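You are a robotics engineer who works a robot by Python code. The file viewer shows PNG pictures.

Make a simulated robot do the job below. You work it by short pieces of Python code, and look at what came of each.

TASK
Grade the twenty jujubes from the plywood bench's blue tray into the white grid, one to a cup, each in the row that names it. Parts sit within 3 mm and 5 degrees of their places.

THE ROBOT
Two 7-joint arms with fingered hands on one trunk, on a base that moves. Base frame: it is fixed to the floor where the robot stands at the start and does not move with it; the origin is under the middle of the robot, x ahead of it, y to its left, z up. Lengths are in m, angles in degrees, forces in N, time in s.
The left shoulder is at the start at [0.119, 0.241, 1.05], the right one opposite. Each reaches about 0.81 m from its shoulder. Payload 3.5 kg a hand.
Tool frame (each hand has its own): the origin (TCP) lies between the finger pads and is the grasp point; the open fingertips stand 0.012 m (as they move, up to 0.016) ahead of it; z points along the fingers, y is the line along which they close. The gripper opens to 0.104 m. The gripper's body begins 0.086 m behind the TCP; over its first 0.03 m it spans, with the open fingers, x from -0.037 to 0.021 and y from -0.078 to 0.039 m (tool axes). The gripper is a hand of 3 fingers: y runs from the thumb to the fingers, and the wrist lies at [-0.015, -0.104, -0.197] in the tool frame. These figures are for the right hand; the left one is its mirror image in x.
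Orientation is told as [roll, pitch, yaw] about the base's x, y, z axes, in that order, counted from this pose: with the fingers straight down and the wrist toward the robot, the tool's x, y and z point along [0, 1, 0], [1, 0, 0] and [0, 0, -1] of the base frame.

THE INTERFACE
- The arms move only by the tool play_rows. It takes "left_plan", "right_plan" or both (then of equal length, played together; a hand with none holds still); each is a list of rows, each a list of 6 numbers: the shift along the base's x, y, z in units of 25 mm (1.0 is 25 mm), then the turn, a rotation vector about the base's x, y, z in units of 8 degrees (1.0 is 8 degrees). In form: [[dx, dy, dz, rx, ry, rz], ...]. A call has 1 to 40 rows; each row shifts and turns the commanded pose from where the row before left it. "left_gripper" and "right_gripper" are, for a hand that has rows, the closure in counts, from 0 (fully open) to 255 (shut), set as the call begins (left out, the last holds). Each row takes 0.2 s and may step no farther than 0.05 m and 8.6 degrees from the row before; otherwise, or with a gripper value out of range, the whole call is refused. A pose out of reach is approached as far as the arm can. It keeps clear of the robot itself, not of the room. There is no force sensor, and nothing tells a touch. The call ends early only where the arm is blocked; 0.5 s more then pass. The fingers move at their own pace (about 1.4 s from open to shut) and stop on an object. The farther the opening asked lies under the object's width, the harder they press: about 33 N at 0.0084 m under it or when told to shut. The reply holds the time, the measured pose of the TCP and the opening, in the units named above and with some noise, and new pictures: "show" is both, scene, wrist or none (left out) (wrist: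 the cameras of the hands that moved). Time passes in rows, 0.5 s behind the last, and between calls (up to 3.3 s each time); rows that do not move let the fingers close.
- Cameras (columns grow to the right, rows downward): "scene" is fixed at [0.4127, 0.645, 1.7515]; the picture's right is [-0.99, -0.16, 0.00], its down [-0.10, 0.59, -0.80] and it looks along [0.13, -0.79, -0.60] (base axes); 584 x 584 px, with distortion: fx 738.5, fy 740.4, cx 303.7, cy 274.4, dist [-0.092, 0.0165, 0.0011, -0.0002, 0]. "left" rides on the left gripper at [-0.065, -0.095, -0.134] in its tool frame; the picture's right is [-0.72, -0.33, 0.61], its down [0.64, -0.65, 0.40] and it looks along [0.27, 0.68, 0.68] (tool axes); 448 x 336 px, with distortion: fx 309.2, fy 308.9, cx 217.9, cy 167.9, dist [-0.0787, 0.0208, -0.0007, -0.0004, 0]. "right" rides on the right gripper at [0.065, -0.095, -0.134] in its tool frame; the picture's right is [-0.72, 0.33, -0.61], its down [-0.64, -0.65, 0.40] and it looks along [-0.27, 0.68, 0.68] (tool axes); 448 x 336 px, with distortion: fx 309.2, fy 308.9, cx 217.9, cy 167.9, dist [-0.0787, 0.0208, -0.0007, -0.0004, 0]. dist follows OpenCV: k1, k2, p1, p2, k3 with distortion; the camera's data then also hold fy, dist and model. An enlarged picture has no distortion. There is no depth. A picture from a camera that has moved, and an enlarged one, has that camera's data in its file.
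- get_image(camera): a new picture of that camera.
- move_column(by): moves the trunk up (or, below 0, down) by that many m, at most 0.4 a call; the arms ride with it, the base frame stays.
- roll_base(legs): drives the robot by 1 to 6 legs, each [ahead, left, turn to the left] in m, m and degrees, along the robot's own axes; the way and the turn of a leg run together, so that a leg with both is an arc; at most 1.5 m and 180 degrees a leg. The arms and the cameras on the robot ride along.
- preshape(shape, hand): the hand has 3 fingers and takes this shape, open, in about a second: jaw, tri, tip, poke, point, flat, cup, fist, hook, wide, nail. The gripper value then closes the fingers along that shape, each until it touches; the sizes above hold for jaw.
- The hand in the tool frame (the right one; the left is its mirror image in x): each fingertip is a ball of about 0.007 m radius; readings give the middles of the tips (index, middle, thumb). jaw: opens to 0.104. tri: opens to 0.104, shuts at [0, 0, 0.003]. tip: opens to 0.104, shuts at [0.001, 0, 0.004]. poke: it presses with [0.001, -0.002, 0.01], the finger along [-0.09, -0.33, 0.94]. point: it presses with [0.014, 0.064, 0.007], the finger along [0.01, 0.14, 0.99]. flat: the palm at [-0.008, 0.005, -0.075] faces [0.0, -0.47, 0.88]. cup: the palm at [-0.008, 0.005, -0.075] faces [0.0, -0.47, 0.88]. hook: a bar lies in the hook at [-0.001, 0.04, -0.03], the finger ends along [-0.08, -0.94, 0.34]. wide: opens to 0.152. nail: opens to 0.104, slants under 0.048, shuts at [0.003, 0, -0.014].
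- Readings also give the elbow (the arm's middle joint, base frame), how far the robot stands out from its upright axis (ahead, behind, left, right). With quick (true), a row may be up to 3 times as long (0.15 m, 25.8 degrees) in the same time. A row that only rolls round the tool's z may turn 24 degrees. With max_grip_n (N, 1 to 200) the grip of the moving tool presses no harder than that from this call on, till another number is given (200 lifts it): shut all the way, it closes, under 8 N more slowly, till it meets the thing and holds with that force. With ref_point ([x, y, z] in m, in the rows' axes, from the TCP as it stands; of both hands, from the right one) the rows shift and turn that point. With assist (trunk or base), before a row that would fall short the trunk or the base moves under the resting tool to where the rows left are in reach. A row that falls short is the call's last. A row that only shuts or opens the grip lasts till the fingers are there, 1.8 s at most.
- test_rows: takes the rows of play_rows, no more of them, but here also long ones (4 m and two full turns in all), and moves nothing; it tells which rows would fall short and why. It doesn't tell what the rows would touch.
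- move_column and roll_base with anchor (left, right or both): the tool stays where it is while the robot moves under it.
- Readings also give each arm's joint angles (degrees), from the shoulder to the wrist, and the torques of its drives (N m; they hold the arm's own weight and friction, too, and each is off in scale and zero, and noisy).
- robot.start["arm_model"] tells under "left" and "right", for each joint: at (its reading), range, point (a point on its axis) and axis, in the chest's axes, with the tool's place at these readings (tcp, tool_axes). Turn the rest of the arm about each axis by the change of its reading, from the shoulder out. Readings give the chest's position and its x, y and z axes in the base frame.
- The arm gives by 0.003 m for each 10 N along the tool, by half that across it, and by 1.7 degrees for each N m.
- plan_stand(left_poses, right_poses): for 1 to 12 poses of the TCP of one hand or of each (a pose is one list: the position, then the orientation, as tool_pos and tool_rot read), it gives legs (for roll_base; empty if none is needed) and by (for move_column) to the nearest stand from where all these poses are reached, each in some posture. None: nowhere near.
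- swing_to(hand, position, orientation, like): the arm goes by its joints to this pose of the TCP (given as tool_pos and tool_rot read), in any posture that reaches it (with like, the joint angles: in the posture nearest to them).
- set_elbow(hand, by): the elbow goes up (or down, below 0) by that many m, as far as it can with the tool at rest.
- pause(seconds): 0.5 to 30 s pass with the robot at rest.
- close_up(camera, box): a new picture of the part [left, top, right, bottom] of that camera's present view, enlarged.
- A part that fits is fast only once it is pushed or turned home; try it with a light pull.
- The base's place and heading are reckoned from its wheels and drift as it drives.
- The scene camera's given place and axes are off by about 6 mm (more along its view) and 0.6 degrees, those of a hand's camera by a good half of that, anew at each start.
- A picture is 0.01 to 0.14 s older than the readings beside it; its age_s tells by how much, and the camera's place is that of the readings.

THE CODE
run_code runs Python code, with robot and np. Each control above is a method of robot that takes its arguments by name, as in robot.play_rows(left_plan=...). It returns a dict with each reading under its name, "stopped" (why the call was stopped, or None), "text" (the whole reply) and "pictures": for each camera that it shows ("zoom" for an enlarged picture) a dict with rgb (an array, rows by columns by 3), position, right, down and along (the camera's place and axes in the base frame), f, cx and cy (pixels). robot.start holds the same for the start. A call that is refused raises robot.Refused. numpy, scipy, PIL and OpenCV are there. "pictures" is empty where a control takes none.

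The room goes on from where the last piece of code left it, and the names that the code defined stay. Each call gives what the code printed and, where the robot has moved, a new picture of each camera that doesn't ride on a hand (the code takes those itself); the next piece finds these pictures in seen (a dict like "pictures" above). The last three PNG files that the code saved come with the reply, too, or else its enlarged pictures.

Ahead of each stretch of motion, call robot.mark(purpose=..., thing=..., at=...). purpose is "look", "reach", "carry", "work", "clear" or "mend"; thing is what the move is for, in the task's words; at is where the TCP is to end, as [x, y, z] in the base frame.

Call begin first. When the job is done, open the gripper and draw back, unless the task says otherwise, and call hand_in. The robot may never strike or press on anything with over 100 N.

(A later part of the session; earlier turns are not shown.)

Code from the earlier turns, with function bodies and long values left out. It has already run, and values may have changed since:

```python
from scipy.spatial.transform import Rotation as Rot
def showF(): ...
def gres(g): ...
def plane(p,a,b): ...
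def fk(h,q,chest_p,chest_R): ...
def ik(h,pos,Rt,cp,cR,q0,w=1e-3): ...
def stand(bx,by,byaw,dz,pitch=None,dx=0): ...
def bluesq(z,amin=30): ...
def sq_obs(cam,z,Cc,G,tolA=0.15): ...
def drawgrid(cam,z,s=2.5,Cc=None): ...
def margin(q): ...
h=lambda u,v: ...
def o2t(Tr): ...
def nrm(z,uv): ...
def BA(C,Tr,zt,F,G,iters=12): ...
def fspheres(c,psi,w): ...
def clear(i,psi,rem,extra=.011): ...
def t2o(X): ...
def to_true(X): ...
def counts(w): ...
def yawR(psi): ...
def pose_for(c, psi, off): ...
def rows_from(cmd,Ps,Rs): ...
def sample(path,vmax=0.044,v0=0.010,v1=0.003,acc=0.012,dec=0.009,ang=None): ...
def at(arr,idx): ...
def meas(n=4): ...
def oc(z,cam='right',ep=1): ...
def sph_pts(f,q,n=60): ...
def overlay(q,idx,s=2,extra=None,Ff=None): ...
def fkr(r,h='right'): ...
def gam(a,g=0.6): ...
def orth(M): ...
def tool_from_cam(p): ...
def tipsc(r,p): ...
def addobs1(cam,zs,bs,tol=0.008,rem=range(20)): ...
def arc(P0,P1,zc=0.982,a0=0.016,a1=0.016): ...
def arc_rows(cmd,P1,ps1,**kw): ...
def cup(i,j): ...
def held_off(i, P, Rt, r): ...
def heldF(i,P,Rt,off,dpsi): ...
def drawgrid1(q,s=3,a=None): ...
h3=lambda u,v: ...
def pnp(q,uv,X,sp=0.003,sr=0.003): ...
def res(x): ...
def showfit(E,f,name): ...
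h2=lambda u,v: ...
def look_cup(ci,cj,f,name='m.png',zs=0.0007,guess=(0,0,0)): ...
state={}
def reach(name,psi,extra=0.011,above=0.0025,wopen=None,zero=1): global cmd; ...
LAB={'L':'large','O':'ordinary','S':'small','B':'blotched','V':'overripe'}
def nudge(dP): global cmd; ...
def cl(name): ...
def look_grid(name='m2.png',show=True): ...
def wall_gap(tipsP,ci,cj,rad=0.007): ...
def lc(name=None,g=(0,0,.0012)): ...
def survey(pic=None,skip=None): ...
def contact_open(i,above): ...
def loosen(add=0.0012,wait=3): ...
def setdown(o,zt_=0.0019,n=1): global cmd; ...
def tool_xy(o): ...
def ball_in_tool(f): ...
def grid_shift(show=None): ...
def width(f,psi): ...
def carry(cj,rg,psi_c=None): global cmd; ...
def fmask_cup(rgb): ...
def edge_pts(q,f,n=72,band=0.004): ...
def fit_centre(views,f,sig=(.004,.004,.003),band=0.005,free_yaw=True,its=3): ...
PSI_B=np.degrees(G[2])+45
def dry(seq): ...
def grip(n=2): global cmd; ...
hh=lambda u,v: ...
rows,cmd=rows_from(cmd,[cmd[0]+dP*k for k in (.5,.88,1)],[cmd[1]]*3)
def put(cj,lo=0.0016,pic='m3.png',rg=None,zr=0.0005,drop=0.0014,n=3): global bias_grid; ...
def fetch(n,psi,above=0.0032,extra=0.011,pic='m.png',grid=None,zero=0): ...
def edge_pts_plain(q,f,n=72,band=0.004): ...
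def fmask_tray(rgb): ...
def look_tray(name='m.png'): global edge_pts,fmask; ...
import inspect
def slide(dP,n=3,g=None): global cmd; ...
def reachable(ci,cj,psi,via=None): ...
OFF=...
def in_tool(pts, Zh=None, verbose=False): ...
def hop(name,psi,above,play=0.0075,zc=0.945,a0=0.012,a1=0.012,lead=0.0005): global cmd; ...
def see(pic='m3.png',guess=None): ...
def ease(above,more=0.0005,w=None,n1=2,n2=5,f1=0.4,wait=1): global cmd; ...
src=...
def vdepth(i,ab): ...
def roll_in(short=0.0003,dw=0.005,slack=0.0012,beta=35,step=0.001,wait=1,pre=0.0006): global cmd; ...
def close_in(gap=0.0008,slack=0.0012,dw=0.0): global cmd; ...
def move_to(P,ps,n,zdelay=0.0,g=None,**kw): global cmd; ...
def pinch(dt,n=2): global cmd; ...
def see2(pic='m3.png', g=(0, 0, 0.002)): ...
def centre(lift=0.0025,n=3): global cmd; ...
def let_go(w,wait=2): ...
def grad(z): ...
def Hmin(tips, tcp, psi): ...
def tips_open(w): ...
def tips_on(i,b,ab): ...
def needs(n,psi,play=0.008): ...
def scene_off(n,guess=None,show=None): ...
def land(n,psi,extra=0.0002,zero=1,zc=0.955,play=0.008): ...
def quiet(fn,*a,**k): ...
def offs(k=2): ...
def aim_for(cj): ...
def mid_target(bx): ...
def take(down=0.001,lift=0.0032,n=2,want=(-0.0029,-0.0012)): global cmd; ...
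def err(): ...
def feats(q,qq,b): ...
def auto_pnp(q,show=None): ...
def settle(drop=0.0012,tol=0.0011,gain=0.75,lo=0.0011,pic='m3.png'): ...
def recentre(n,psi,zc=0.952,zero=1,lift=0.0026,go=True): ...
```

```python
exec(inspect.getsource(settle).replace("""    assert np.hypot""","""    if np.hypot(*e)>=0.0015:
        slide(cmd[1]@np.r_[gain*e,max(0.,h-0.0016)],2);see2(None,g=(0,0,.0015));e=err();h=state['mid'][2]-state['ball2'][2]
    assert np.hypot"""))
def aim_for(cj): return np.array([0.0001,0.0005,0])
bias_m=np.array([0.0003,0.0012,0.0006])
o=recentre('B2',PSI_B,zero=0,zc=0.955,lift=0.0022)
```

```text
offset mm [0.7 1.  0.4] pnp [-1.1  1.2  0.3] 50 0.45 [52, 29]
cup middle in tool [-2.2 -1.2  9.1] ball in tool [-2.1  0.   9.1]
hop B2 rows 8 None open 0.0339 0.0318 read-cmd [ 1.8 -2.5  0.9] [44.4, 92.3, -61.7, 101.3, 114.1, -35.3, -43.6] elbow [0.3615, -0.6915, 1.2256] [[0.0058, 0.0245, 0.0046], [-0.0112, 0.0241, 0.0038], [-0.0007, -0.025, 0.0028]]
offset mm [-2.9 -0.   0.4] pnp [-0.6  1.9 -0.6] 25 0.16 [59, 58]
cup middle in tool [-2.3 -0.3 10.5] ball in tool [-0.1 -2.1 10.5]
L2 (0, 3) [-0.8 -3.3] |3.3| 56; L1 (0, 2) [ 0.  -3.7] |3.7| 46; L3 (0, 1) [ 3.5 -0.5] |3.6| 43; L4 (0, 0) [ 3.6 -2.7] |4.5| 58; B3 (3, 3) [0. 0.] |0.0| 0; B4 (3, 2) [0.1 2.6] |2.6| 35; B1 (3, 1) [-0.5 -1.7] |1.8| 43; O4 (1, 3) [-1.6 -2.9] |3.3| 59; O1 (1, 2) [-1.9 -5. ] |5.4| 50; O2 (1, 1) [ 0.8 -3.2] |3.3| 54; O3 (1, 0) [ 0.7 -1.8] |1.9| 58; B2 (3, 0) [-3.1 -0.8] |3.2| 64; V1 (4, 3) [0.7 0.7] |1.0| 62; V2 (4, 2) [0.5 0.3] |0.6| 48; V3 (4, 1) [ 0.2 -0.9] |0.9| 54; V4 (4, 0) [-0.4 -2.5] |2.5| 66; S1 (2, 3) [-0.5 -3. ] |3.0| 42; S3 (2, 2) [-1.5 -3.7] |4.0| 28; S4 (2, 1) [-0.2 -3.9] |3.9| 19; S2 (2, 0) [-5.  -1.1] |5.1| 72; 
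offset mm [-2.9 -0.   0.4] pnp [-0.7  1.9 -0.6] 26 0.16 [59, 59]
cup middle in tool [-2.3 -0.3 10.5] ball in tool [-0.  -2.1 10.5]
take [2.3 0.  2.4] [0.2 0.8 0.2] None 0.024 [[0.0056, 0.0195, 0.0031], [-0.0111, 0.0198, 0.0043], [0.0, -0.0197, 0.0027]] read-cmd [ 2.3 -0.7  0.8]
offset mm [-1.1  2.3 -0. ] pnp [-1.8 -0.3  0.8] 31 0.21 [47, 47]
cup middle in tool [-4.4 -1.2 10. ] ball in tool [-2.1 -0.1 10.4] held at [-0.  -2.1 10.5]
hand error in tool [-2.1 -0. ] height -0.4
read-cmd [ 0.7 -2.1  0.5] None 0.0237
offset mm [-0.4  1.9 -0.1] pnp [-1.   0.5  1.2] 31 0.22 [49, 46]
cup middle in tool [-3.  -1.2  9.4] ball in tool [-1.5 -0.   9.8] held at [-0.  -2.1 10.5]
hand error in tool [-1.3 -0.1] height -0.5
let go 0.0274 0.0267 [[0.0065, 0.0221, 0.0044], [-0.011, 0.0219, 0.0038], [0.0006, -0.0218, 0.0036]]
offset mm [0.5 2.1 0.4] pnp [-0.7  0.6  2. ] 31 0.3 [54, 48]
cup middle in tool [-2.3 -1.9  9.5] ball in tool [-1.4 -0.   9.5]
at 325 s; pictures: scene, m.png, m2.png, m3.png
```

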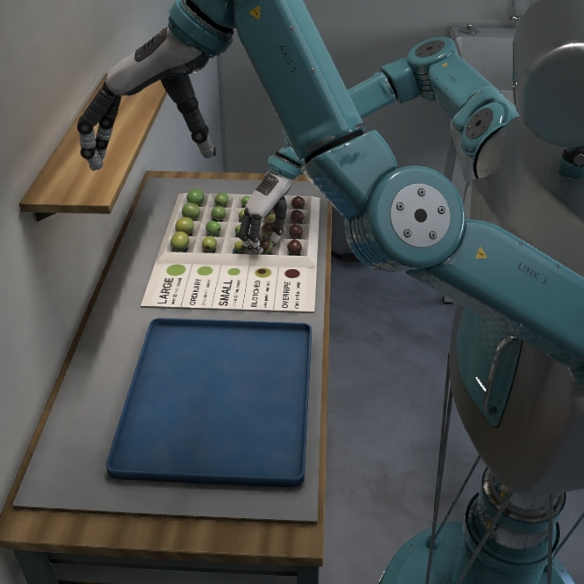

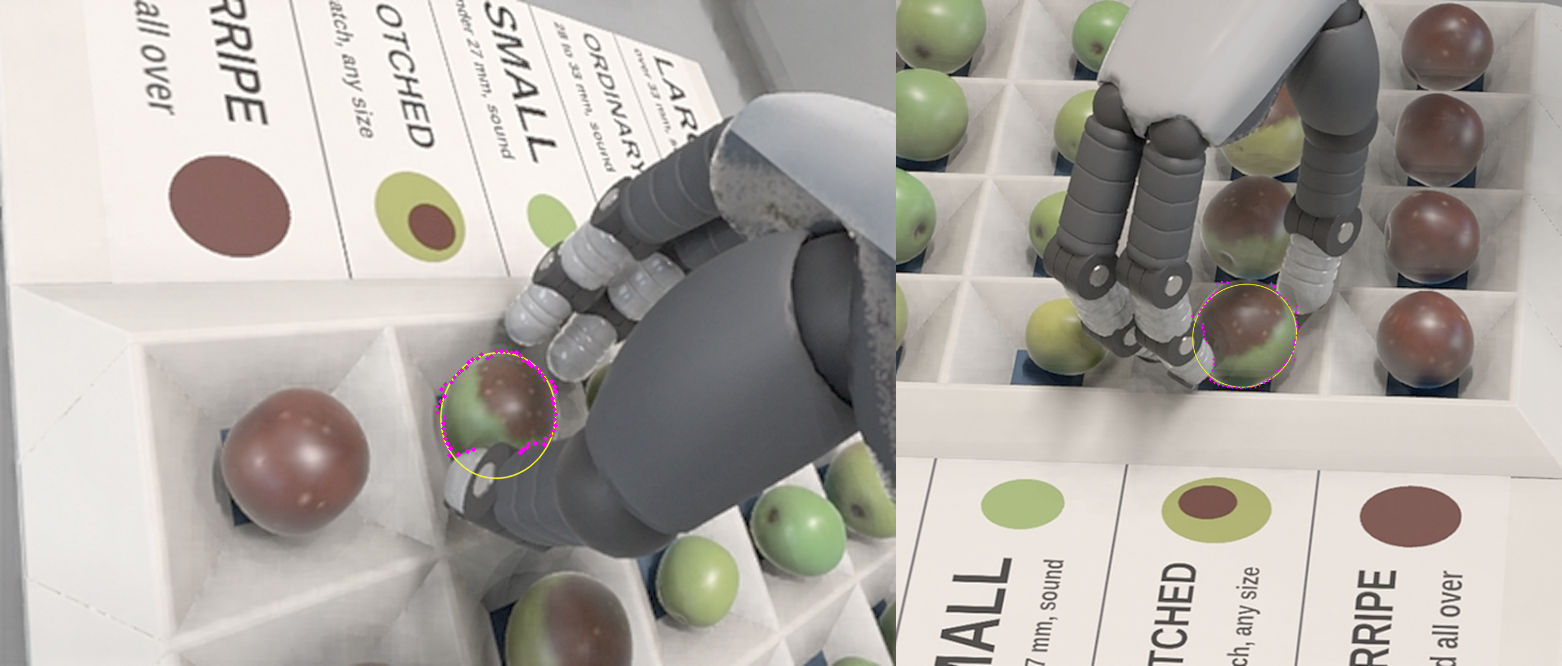

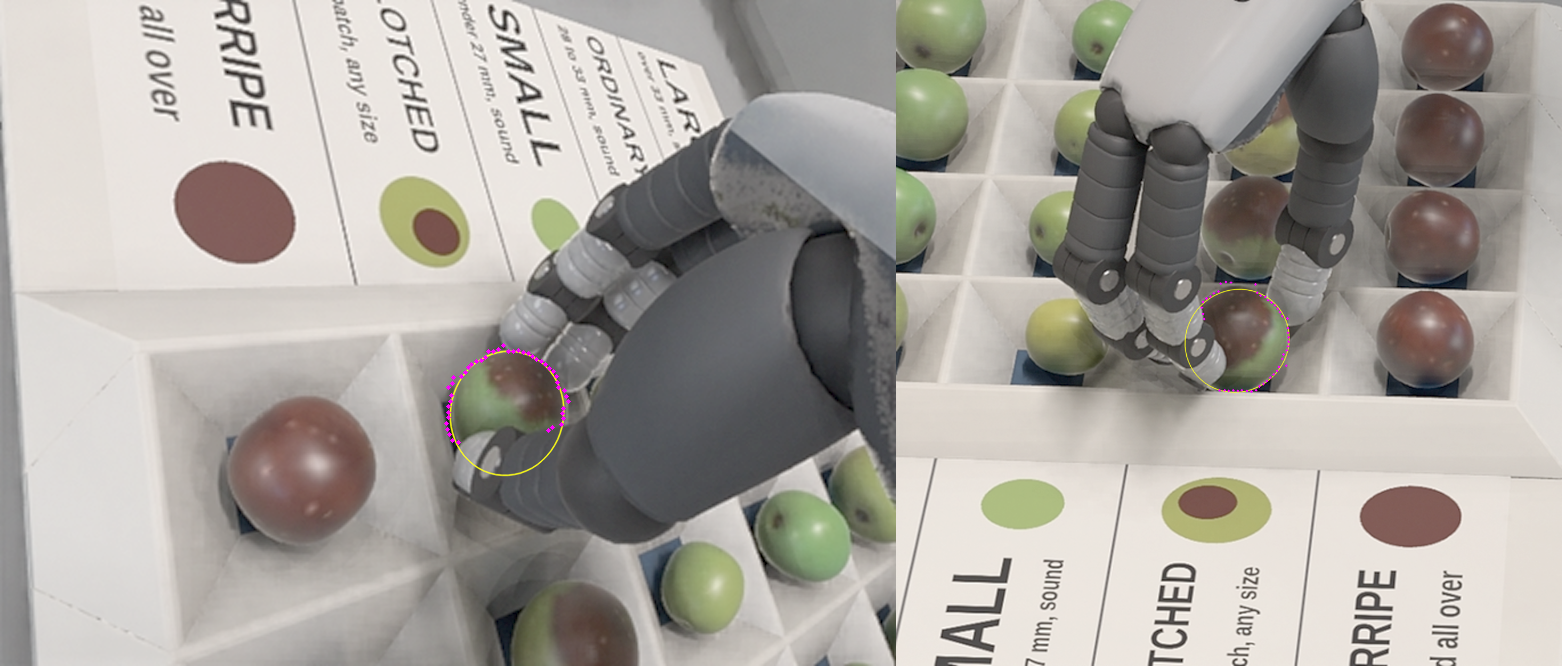

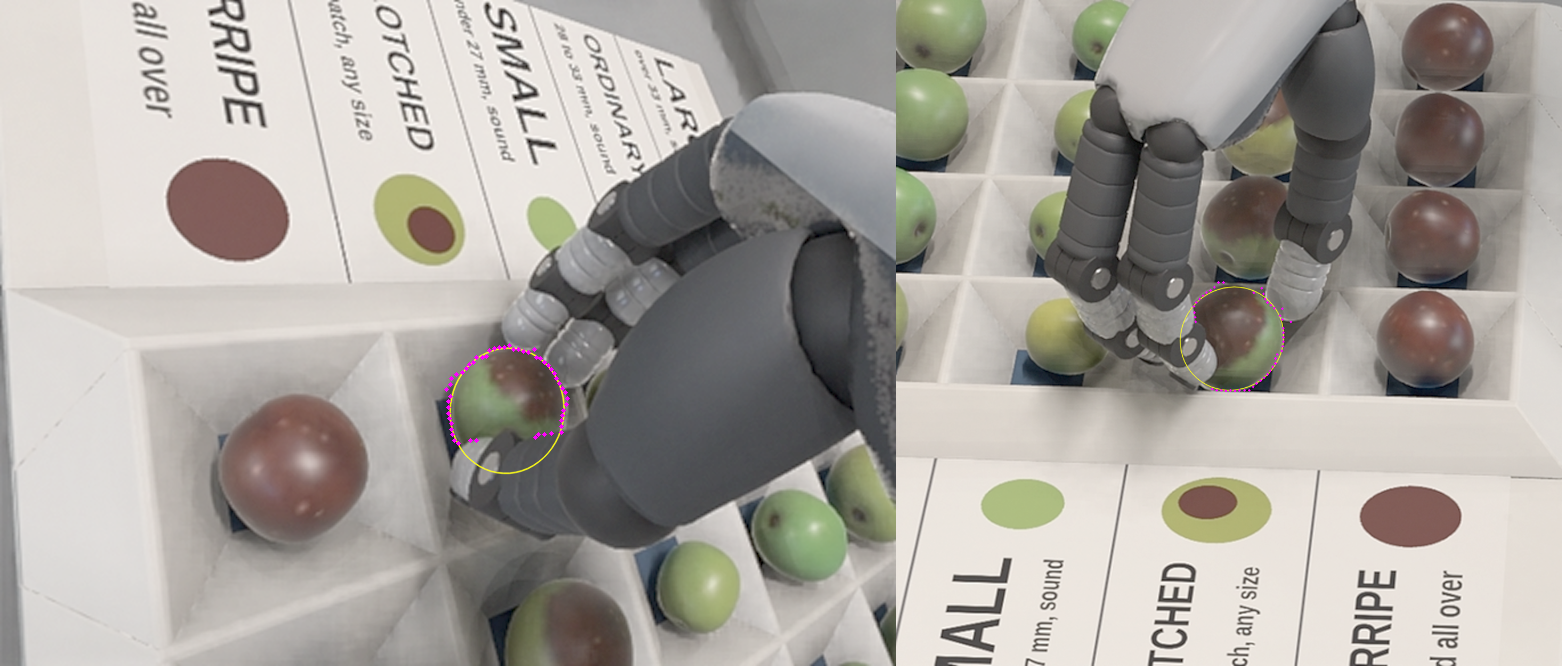

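```python
o=see(None,guess=state['o'][:2]*1000);assert np.hypot(*o[:2])<0.0027
o1=land('S2',PSI_B,zc=0.95,zero=1);o=see()
```

```text
offset mm [0.5 2.1 0.4] pnp [-0.5  0.5  1.8] 30 0.33 [53, 48]
cup middle in tool [-2.3 -1.9  9.5] ball in tool [-1.4 -0.   9.5]
hop S2 rows 7 None open 0.0253 0.0246 read-cmd [ 1.3 -0.9 -0.1] [48.2, 80.9, -58.4, 88.1, 109.3, -43.7, -43.8] elbow [0.3996, -0.6751, 1.1937] [[0.0061, 0.0196, 0.0043], [-0.0107, 0.0204, 0.004], [-0.0013, -0.02, 0.0032]]
offset mm [-4.5 -1.3  0.4] pnp [ 0.2  0.7 -0. ] 40 0.24 [54, 62]
cup middle in tool [-5.1  2.6 11.5] ball in tool [-2.4 -1.2 11.5]
L2 (0, 3) [-0.8 -3.2] |3.3| 56; L1 (0, 2) [-0.  -3.8] |3.8| 44; L3 (0, 1) [ 3.5 -0.7] |3.6| 44; L4 (0, 0) [ 3.5 -2.7] |4.4| 57; B3 (3, 3) [1.4 0.7] |1.5| 59; B4 (3, 2) [-1.  -1.7] |2.0| 47; B1 (3, 1) [-0.9 -1.4] |1.7| 48; O4 (1, 3) [-2.7 -1.4] |3.1| 31; O1 (1, 2) [-1.8 -6. ] |6.3| 23; O2 (1, 1) [ 0.9 -3.7] |3.8| 29; O3 (1, 0) [ 0.8 -1.5] |1.7| 61; B2 (3, 0) [0.9 1.6] |1.8| 64; V1 (4, 3) [0.7 0.5] |0.8| 61; V2 (4, 2) [0.6 0. ] |0.6| 51; V3 (4, 1) [ 0.2 -1.6] |1.6| 53; V4 (4, 0) [-0.5 -2.6] |2.6| 66; S1 (2, 3) [0. 0.] |0.0| 0; S3 (2, 2) [-1.4  0.1] |1.4| 66; S4 (2, 1) [ 0.2 -2.6] |2.6| 72; S2 (2, 0) [-2.   1.8] |2.7| 53; 
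offset mm [-5.1 -1.   0.4] pnp [-0.7  0.1  0.7] 36 0.26 [54, 66]
cup middle in tool [-4.9  1.9 12. ] ball in tool [-1.6 -2.  12. ]
at 333 s; pictures: scene, m3.png
```

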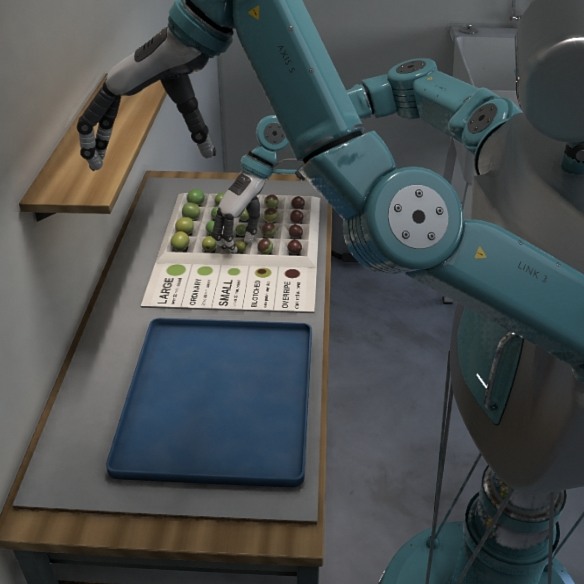

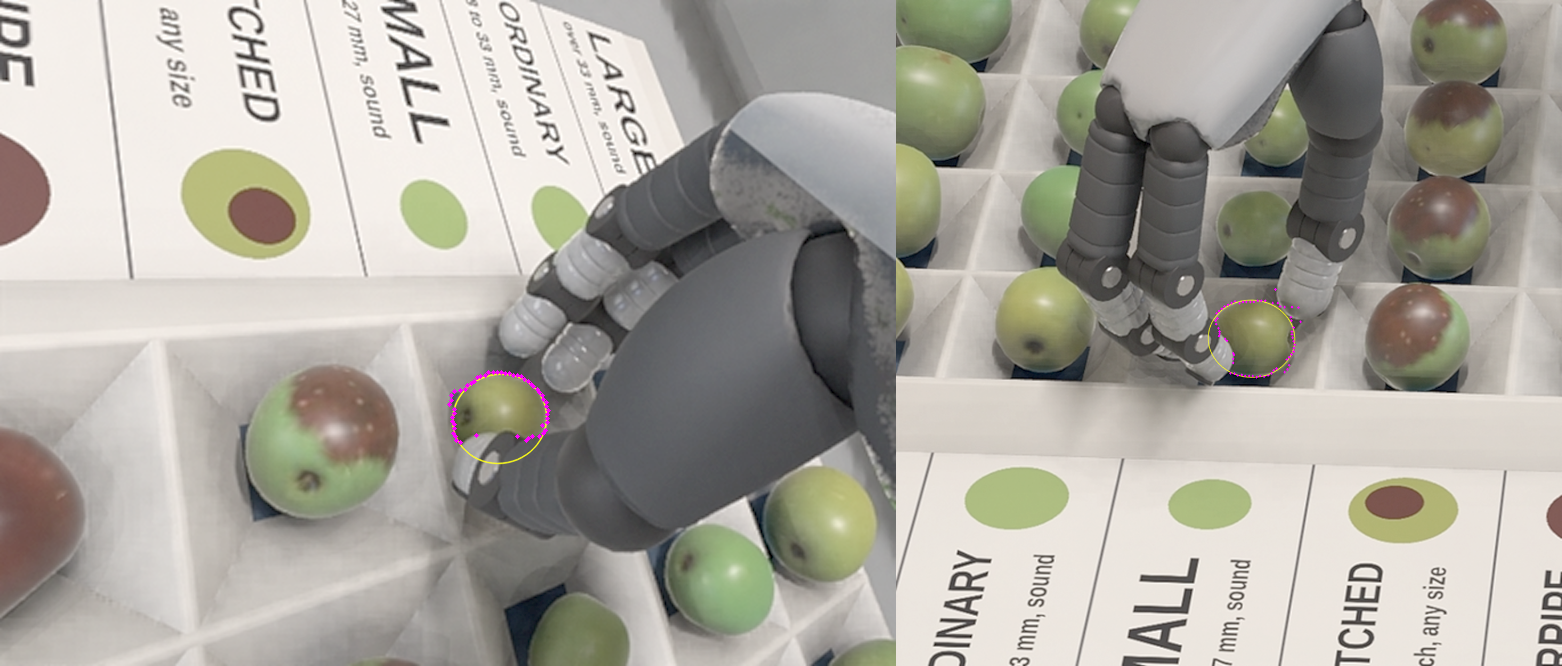

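```python
o=see(None);o=see('m3.png')
```

```text
offset mm [-3.7  0.6  0.4] pnp [-0.8  0.1  0.9] 41 0.27 [59, 56]
cup middle in tool [-4.9  1.9 12. ] ball in tool [-1.7  0.  12. ]
offset mm [-3.6  0.6  0.4] pnp [-0.9  0.1  0.9] 39 0.29 [59, 56]
cup middle in tool [-4.9  1.8 11.9] ball in tool [-1.7  0.1 11.9]
at 334 s; pictures: m3.png
```

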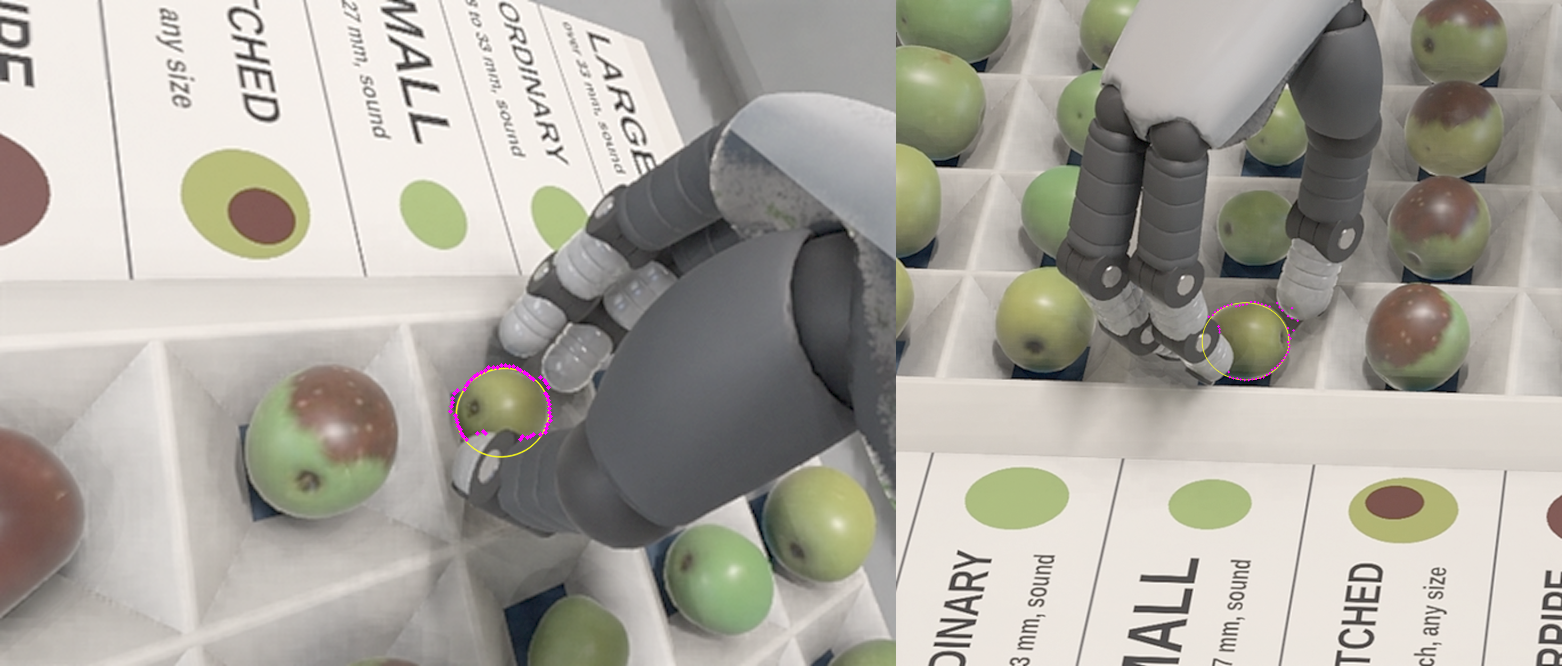

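```python
def take(down=0.001,lift=0.0032,n=2):
    global cmd
    b=state['ball'];p0=np.r_[0.7*(b[:2]-[-0.0025,-0.0006]),down]
    p0[:2]*=np.abs(p0[:2])>0.0007
    bx=0.5*(b[0]-p0[0])+0.5*-0.0018;d=np.r_[0.85*(state['mid'][:2]-mid_target(bx)),down-lift]
    pts=[p0]*3+[p0+(d-p0)*[a,a,c] for a,c in [(.1,.8),(.65,1),(1,1)]]
    rows,cmd=rows_from(cmd,[cmd[0]+cmd[1]@p for p in pts],[cmd[1]]*len(pts))
    robot.mark(purpose='mend',thing=LAB[state['name'][0]]+' jujube to the middle of its cup',at=[float(x) for x in cmd[0]])
    r=robot.play_rows(right_plan=rows,right_gripper=255,max_grip_n=n);state['rg']=r
    print('take',np.round(p0*1000,1),np.round(d*1000,1),r['stopped'],r['right_grip_width'],r['right_fingertips'],'read-cmd',np.round((np.array(r['right_tool_pos'])-cmd[0])*1000,1));return r
def mid_target(bx): return np.array([bx,-0.0002])-(cmd[1].T@aim_for(state['cup'][1]))[:2]
r=take(down=0.0032,lift=0.0028);o=see2('m2.png');e=err()
```

```text
take [0.  0.  3.2] [-2.5  2.1  0.4] None 0.0166 [[0.0059, 0.0152, 0.004], [-0.0116, 0.0153, 0.0037], [-0.0007, -0.0162, 0.0031]] read-cmd [ 1.6 -0.8 -1.2]
offset mm [-2.  -0.2  0.1] pnp [-0.7  0.6 -0.4] 45 0.17 [46, 45]
cup middle in tool [-3.4  1.4 10. ] ball in tool [-1.9  0.  10.2] held at [-1.7  0.1 11.9]
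hand error in tool [-1.2  2.1] height -0.3
at 335 s; pictures: scene, m2.png
```

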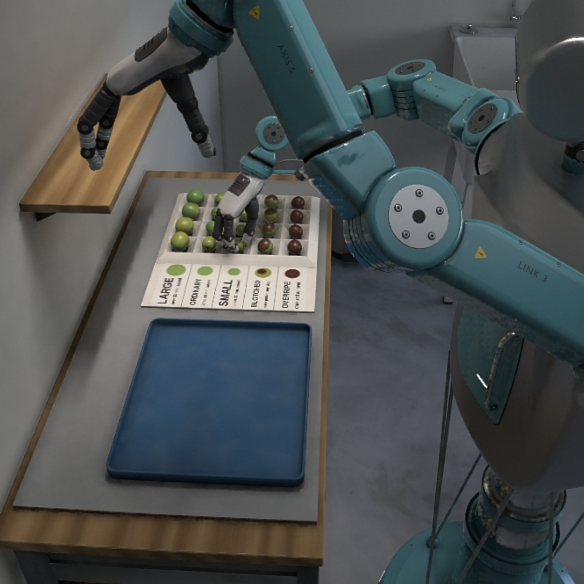

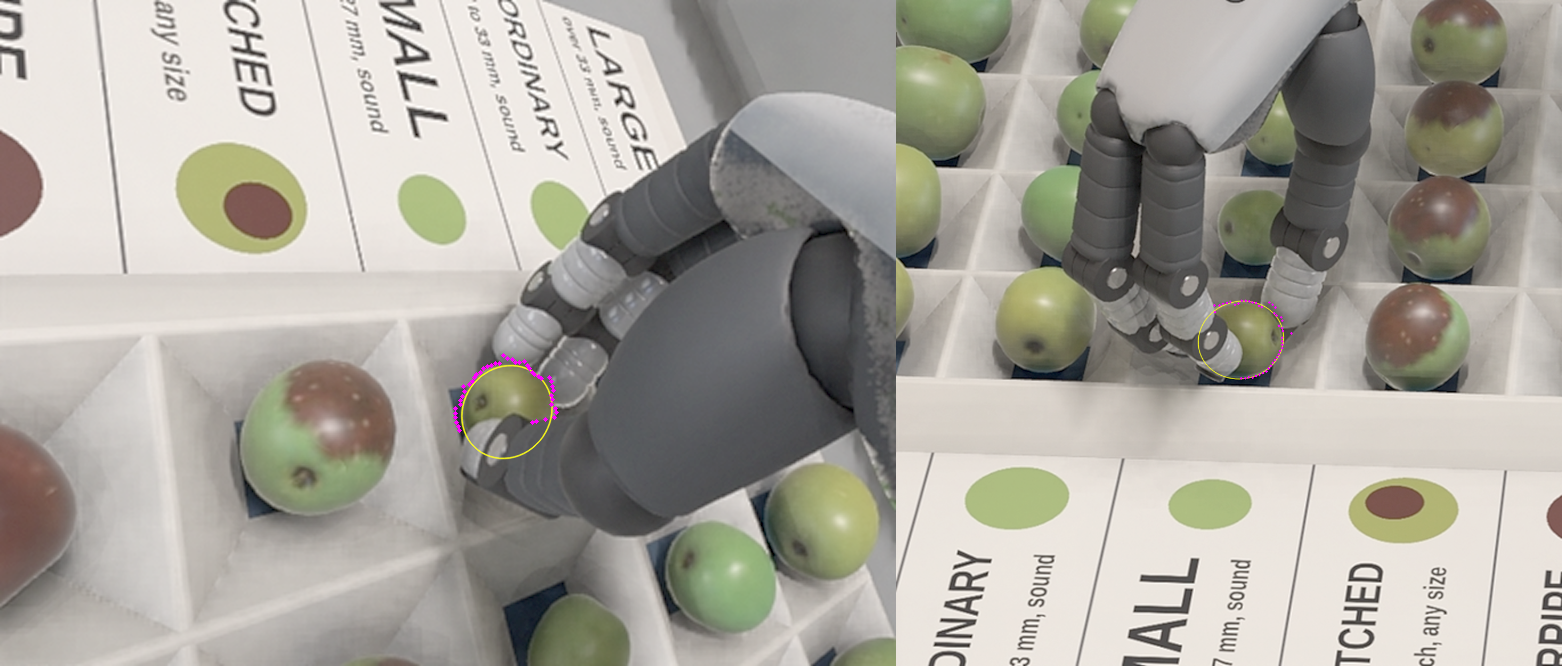

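```python
r=slide(cmd[1]@np.array([-.0009,.0018,-.0012]),2);o=see2('m2.png',g=(0,0,.001));o=settle(lo=0.0008)
```

```text
read-cmd [ 0.6 -1.1 -0.2] None 0.0166
offset mm [-0.4  1.   2.4] pnp [-1.6  1.9  1.1] 47 0.24 [49, 45]
cup middle in tool [-2.  -0.  11.7] ball in tool [-1.   0.6  9.6] held at [-1.7  0.1 11.9]
hand error in tool [-0.7  0.6] height 2.0
read-cmd [-0.5 -1.5  0.1] None 0.0166
offset mm [-0.4  1.3  2.6] pnp [-0.9  0.2  0.3] 49 0.22 [49, 45]
cup middle in tool [-2.2 -0.5 11.9] ball in tool [-1.1  0.3  9.7] held at [-1.7  0.1 11.9]
hand error in tool [-0.9  0.2] height 2.2
let go 0.0195 0.0192 [[0.0055, 0.016, 0.0047], [-0.0112, 0.0166, 0.0038], [0.0005, -0.0179, 0.0031]]
offset mm [0.2 1.1 0.4] pnp [-1.3  0.4  0.7] 43 0.19 [52, 46]
cup middle in tool [-2.2 -0.5 11.1] ball in tool [-1.6  0.5 11.1]
at 338 s; pictures: scene, m2.png, m3.png
```

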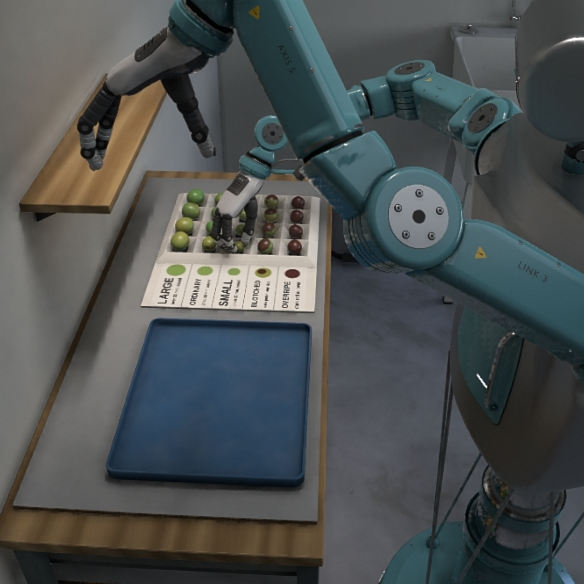

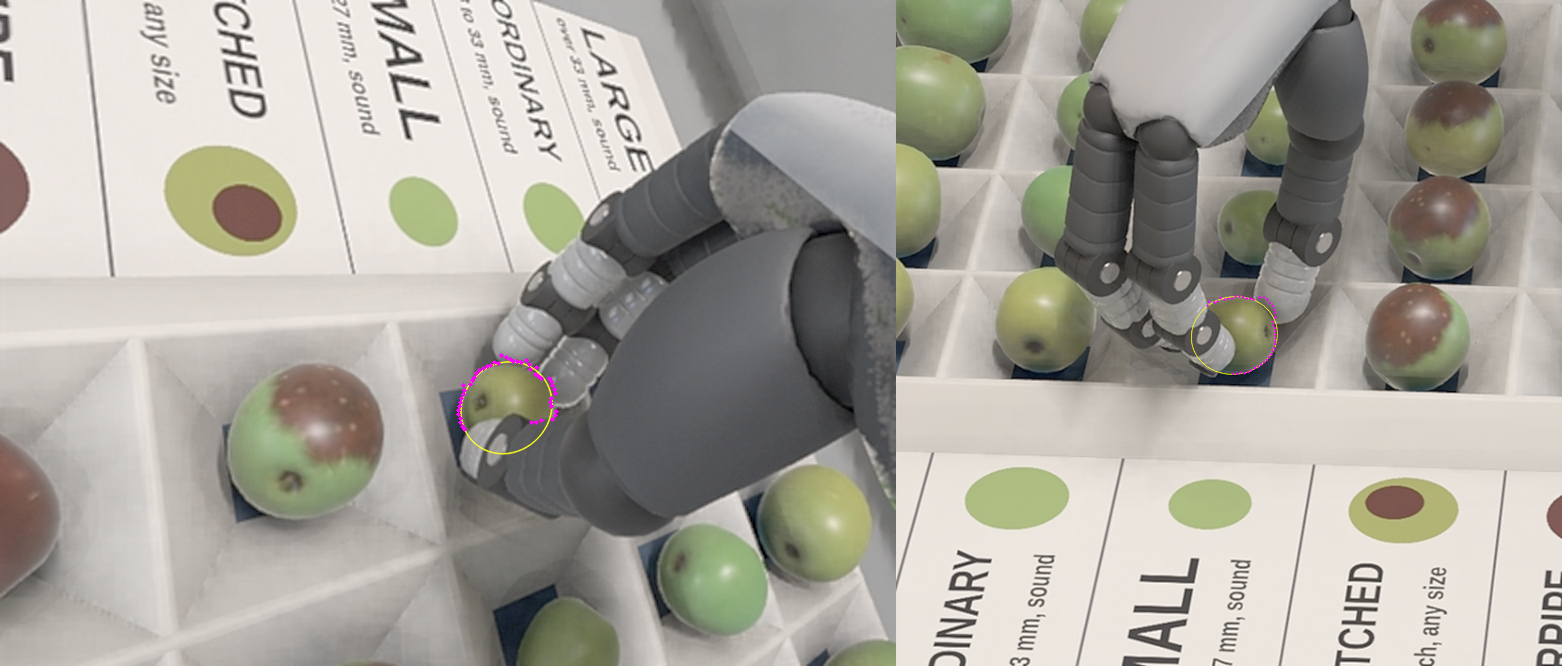

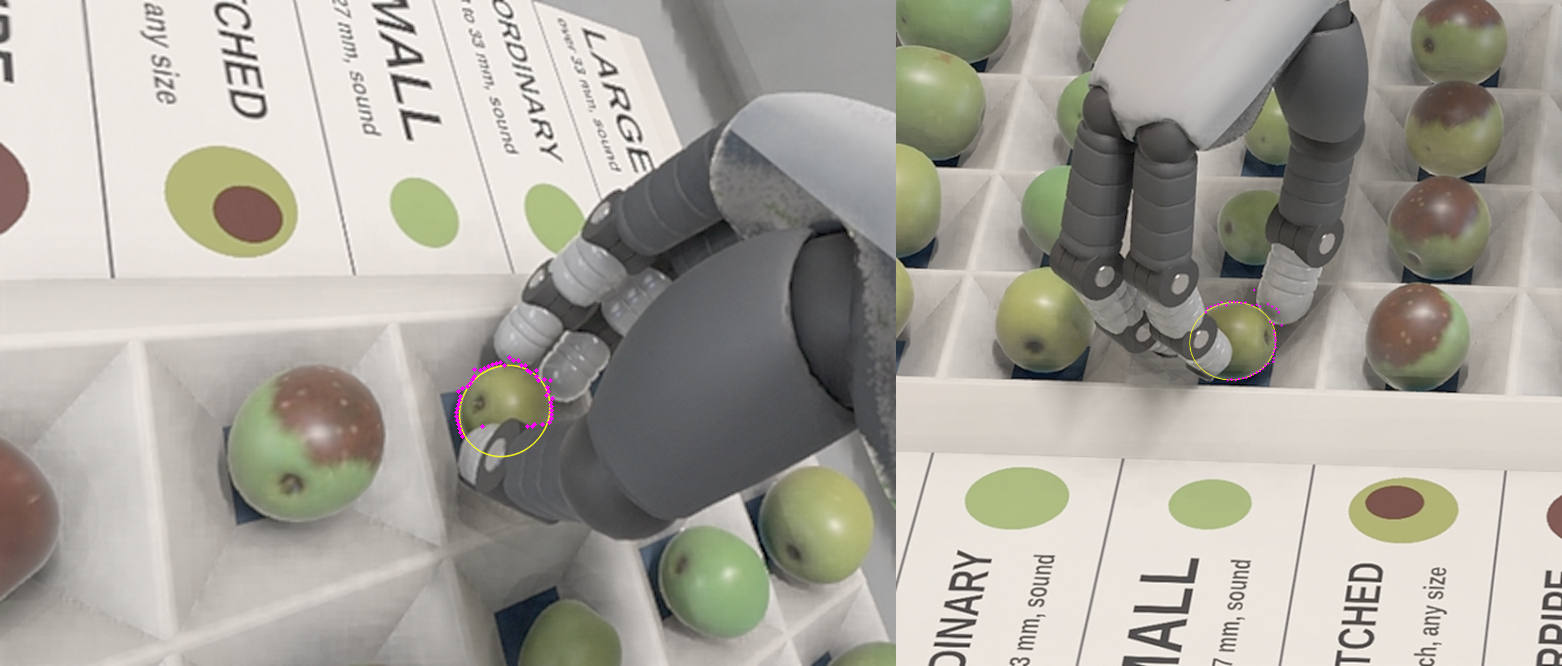

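```python
exec(inspect.getsource(arc_rows).replace("vmax=0.047)","vmax=0.047,dec=0.0065)"))
CAGE=np.array([-0.0023,-0.0007]);BALLT=np.array([-0.0023,-0.0007])
def settle(drop=0.0014,tol=0.0013,gain=0.8,lo=0.0009,pic='m3.png'):
    for k in range(3):
        e=err();h=state['mid'][2]-state['ball2'][2]
        if np.hypot(*e)<=tol+0.0002*k and h<0.0024: break
        assert k<2,'not over the middle'
        dz=h-drop if h>0.002 else (-0.001 if h<0.0003 else 0.)
        slide(cmd[1]@np.r_[gain*e,dz],2);see2(None,g=(0,0,.0015))
    let_go(contact_open(state['i'],state['ball2'][2]-0.0035)+lo);return see(pic,guess=(0,0))
def recentre(n,psi,zc=0.952,zero=1,lift=0.0031,go=True,play=0.009):
    if go:
        o=see(None,guess=state['o'][:2]*1000);assert np.hypot(*o[:2])<0.0027,'last one rolled'
        o1=land(n,psi,zc=zc,zero=zero,play=play);o=see('m.png')
        assert np.hypot(*(o-o1)[:2])<0.0005 and np.hypot(*(o[:2]-np.array(OFF[n])/1000))<0.0018,'moved'
    b=state['ball'];assert abs(b[0]+.0025)<.0035 and abs(b[1]+.0006)<.0035,'not centred'
    nd=needs(n,psi);ab=b[2]-0.0035;down=float(np.clip(ab-(max(nd[1],nd[2],3.5)+0.5)/1000,0,0.0032))
    take(down=down,lift=lift if down>0.001 else lift-0.0008);see2('m2.png')
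    assert abs(state['ball2'][0]+.0025)<.003,'held askew'
    return settle()
OFF.update(S3=(-.6,-4.0),S1=(-.3,-3.1),S4=(0,-2.6))
print([needs(n,PSI_B,.009) for n in ('S4','S3','S1')])
o=recentre('S4',PSI_B,zc=0.945,zero=0)
```

```text
[[np.float64(7.3), np.float64(3.6), np.float64(4.9)], [np.float64(6.7), np.float64(3.0), np.float64(4.9)], [np.float64(7.0), np.float64(3.3), np.float64(4.9)]]
offset mm [0.2 1.2 0.4] pnp [-1.3  0.5  0.7] 43 0.22 [52, 45]
cup middle in tool [-2.2 -0.5 11.1] ball in tool [-1.7  0.5 11.1]
hop S4 rows 7 None open 0.0268 0.0259 read-cmd [-0.2 -0.4  0.2] [46.2, 80.5, -55.2, 75.9, 118.7, -49.6, -58.3] elbow [0.3958, -0.6736, 1.1908] [[0.0065, 0.0189, 0.0044], [-0.0114, 0.0202, 0.004], [-0.0009, -0.0224, 0.0028]]
offset mm [-0.4 -4.1  0.4] pnp [-0.4  0.5  0.8] 84 0.26 [55, 64]
cup middle in tool [-0.7  1.  10.3] ball in tool [-2.9 -2.5 10.3]
L2 (0, 3) [-0.9 -3.3] |3.4| 56; L1 (0, 2) [-0.2 -3.8] |3.8| 46; L3 (0, 1) [ 3.3 -0.6] |3.4| 42; L4 (0, 0) [ 3.3 -2.6] |4.2| 58; B3 (3, 3) [1.2 1.4] |1.8| 58; B4 (3, 2) [-1.  -1.6] |1.9| 47; B1 (3, 1) [-0.8 -1.4] |1.6| 50; O4 (1, 3) [-2.1 -2.3] |3.1| 13; O1 (1, 2) [-1.7 -6.5] |6.7| 15; O2 (1, 1) [ 0.9 -2.6] |2.8| 61; O3 (1, 0) [ 0.6 -1.9] |2.0| 56; B2 (3, 0) [0.8 1.6] |1.7| 65; V1 (4, 3) [0.5 0.6] |0.7| 61; V2 (4, 2) [ 0.5 -0.2] |0.5| 51; V3 (4, 1) [ 0.1 -1.5] |1.5| 54; V4 (4, 0) [-0.6 -2.6] |2.7| 67; S1 (2, 3) [ 0.9 -1.3] |1.6| 64; S3 (2, 2) [ 1.2 -2.4] |2.7| 68; S4 (2, 1) [-0.8 -4.1] |4.1| 72; S2 (2, 0) [0.2 1.5] |1.5| 72; 
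offset mm [-0.4 -4.1  0.4] pnp [-0.4  0.6  0.8] 84 0.28 [55, 64]
cup middle in tool [-0.7  1.  10.3] ball in tool [-2.9 -2.4 10.2]
take [-0.  -1.3  1.3] [ 1.6  1.4 -1.8] None 0.0138 [[0.0065, 0.0129, 0.0032], [-0.0108, 0.0144, 0.0045], [0.0006, -0.0136, 0.0027]] read-cmd [-0.6 -1.6  1.5]
offset mm [ 1.4 -1.6  0.8] pnp [-1.9  1.9 -0.3] 89 0.29 [34, 35]
cup middle in tool [-1.6  0.5 12.6] ball in tool [-3.7  0.2 12.2] held at [-2.9 -2.4 10.2]
hand error in tool [2.3 1.2] height 0.4
read-cmd [ 0.6 -1.9  1.7] None 0.0138
offset mm [ 0.7 -0.2  0.6] pnp [-1.8  0.9 -0.1] 80 0.26 [30, 38]
cup middle in tool [-3.5 -0.6 12.5] ball in tool [-4.2 -0.3 12.4] held at [-2.9 -2.4 10.2]
hand error in tool [0.9 0.1] height 0.1
let go 0.0172 0.0157 [[0.0047, 0.0135, 0.0041], [-0.011, 0.0163, 0.0047], [0.0003, -0.0145, 0.0035]]
offset mm [1.9 0.1 0.4] pnp [-1.3  1.8  1.5] 80 0.3 [33, 38]
cup middle in tool [-3.3 -1.1 12. ] ball in tool [-4.8  0.1 12. ]
at 342 s; pictures: scene, m.png, m2.png, m3.png
```

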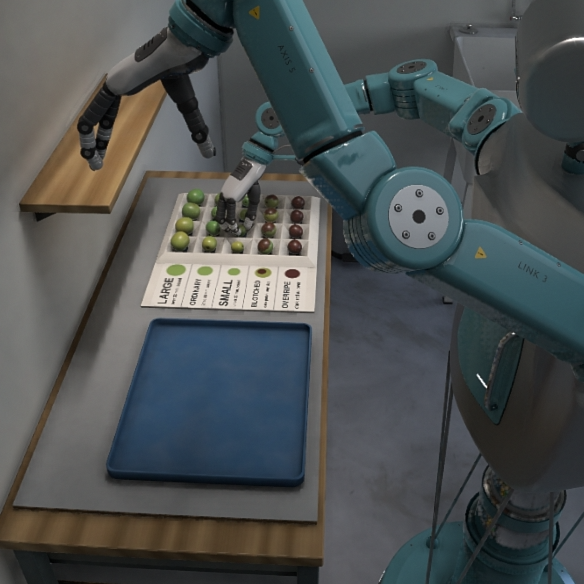

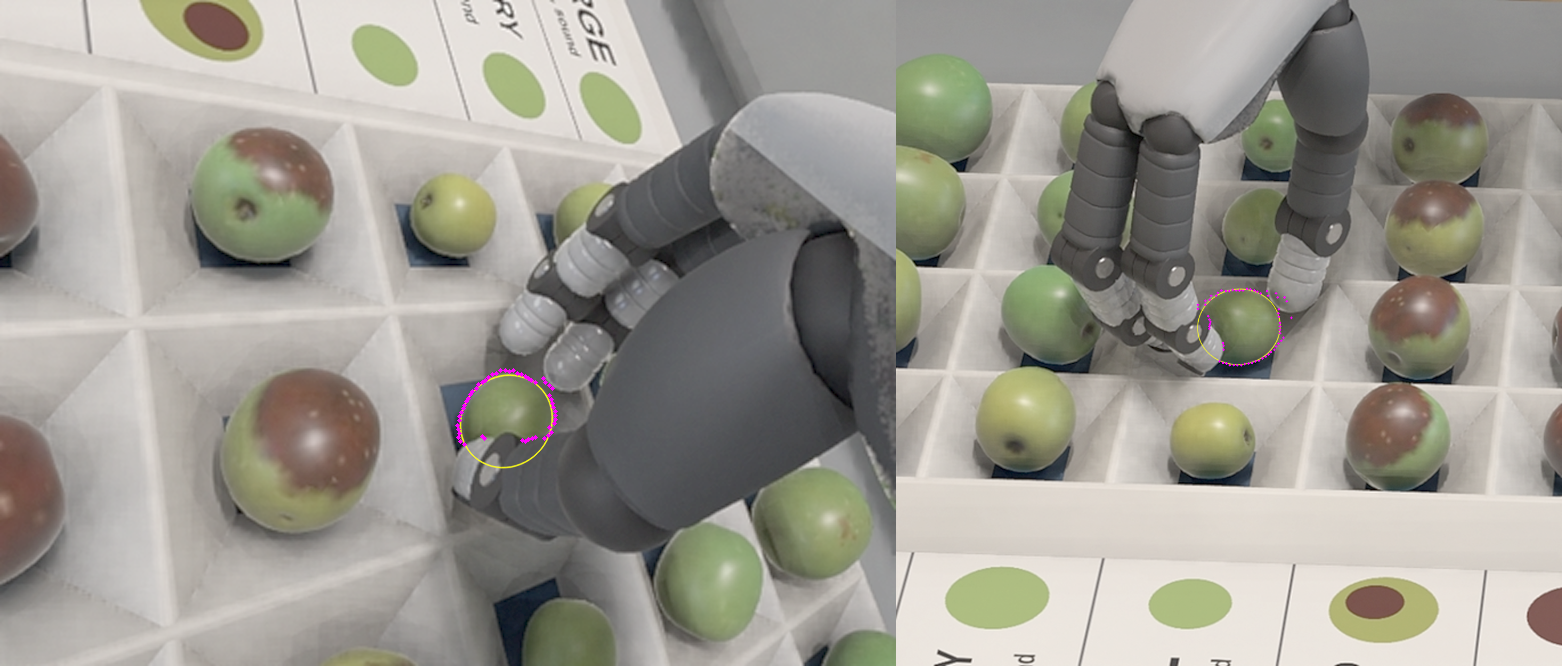

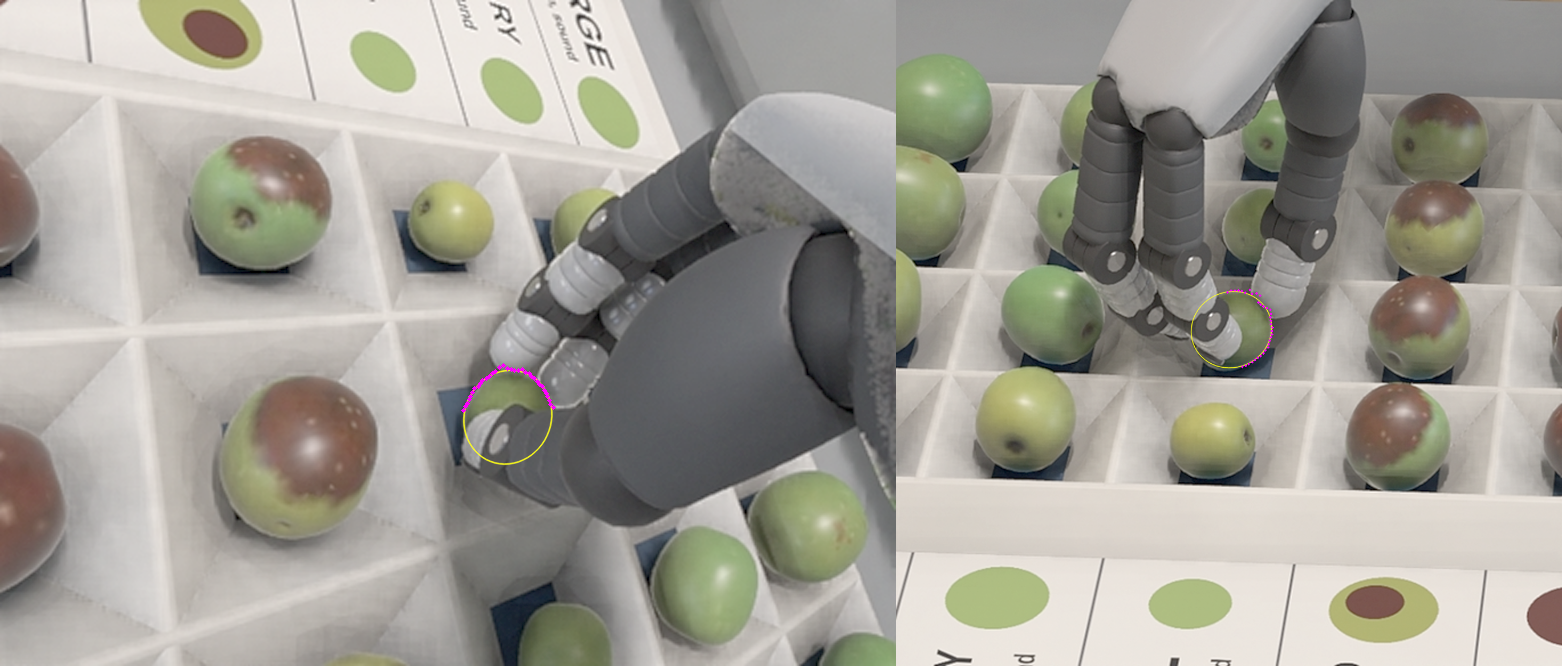

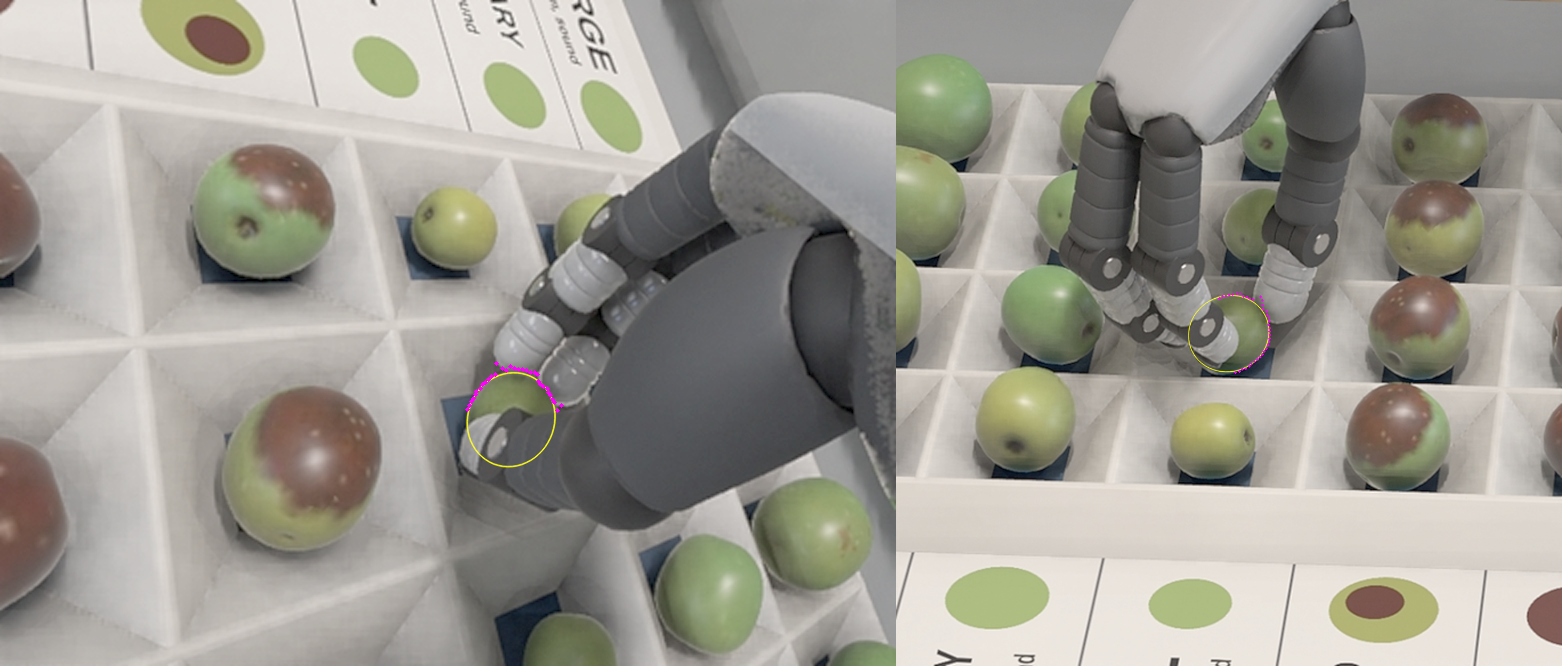

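```python
def hop_rows(cmd,P1,ps,zc):
    mj=lambda t:(lambda u:u**3*(10-15*u+6*u*u))(np.clip(t,0,1));ss=lambda t:(lambda u:u*u*(3-2*u))(np.clip(t,0,1))
    P0=cmd[0];rv=Rot.from_matrix(yawR(ps)@cmd[1].T).as_rotvec();ang=np.degrees(np.linalg.norm(rv));D=np.linalg.norm((P1-P0)[:2])
    nh=int(max(5,np.ceil(ang*1.5/8.4),np.ceil(D*1.9/0.035)));N=nh+4;k=np.arange(1,N+1)
    h=mj((k-1)/nh);w=ss((k-1)/nh);z=P0[2]+(zc-P0[2])*ss(k/2.4)+(P1[2]-zc)*ss((k-(nh-0.3))/4.3)
    Ps=np.c_[P0[:2]+(P1-P0)[:2]*h[:,None],z];Rs=[Rot.from_rotvec(rv*x).as_matrix()@cmd[1] for x in w]
    rows,c=rows_from(cmd,Ps,Rs);return rows,c,Ps
src=inspect.getsource(hop) if 'zero' in inspect.getsource(hop) else src
exec(src.replace("arc_rows(cmd,P+bias_m,ps,zc=zc,a0=a0,a1=a1)","hop_rows(cmd,P+bias_m,ps,zc)"))
print(np.round((hop_rows(cmd,cmd[0]+[.006,-.056,0],51,0.945)[2]-cmd[0])*1000,1))
o=see(None,guess=state['o'][:2]*1000);assert np.hypot(*o[:2])<0.0027
o1=land('S3',PSI_B,zc=0.945,zero=0,play=0.009,extra=0.0003);o=see('m.png')
```

```text
Traceback (most recent call last):
  File "code131", line 8, in <module>
    src=inspect.getsource(hop) if 'zero' in inspect.getsource(hop) else src
                                            ~~~~~~~~~~~~~~~~~^^^^^
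OSError: could not get source code
at 342 s; pictures: none, as the robot has not moved
```

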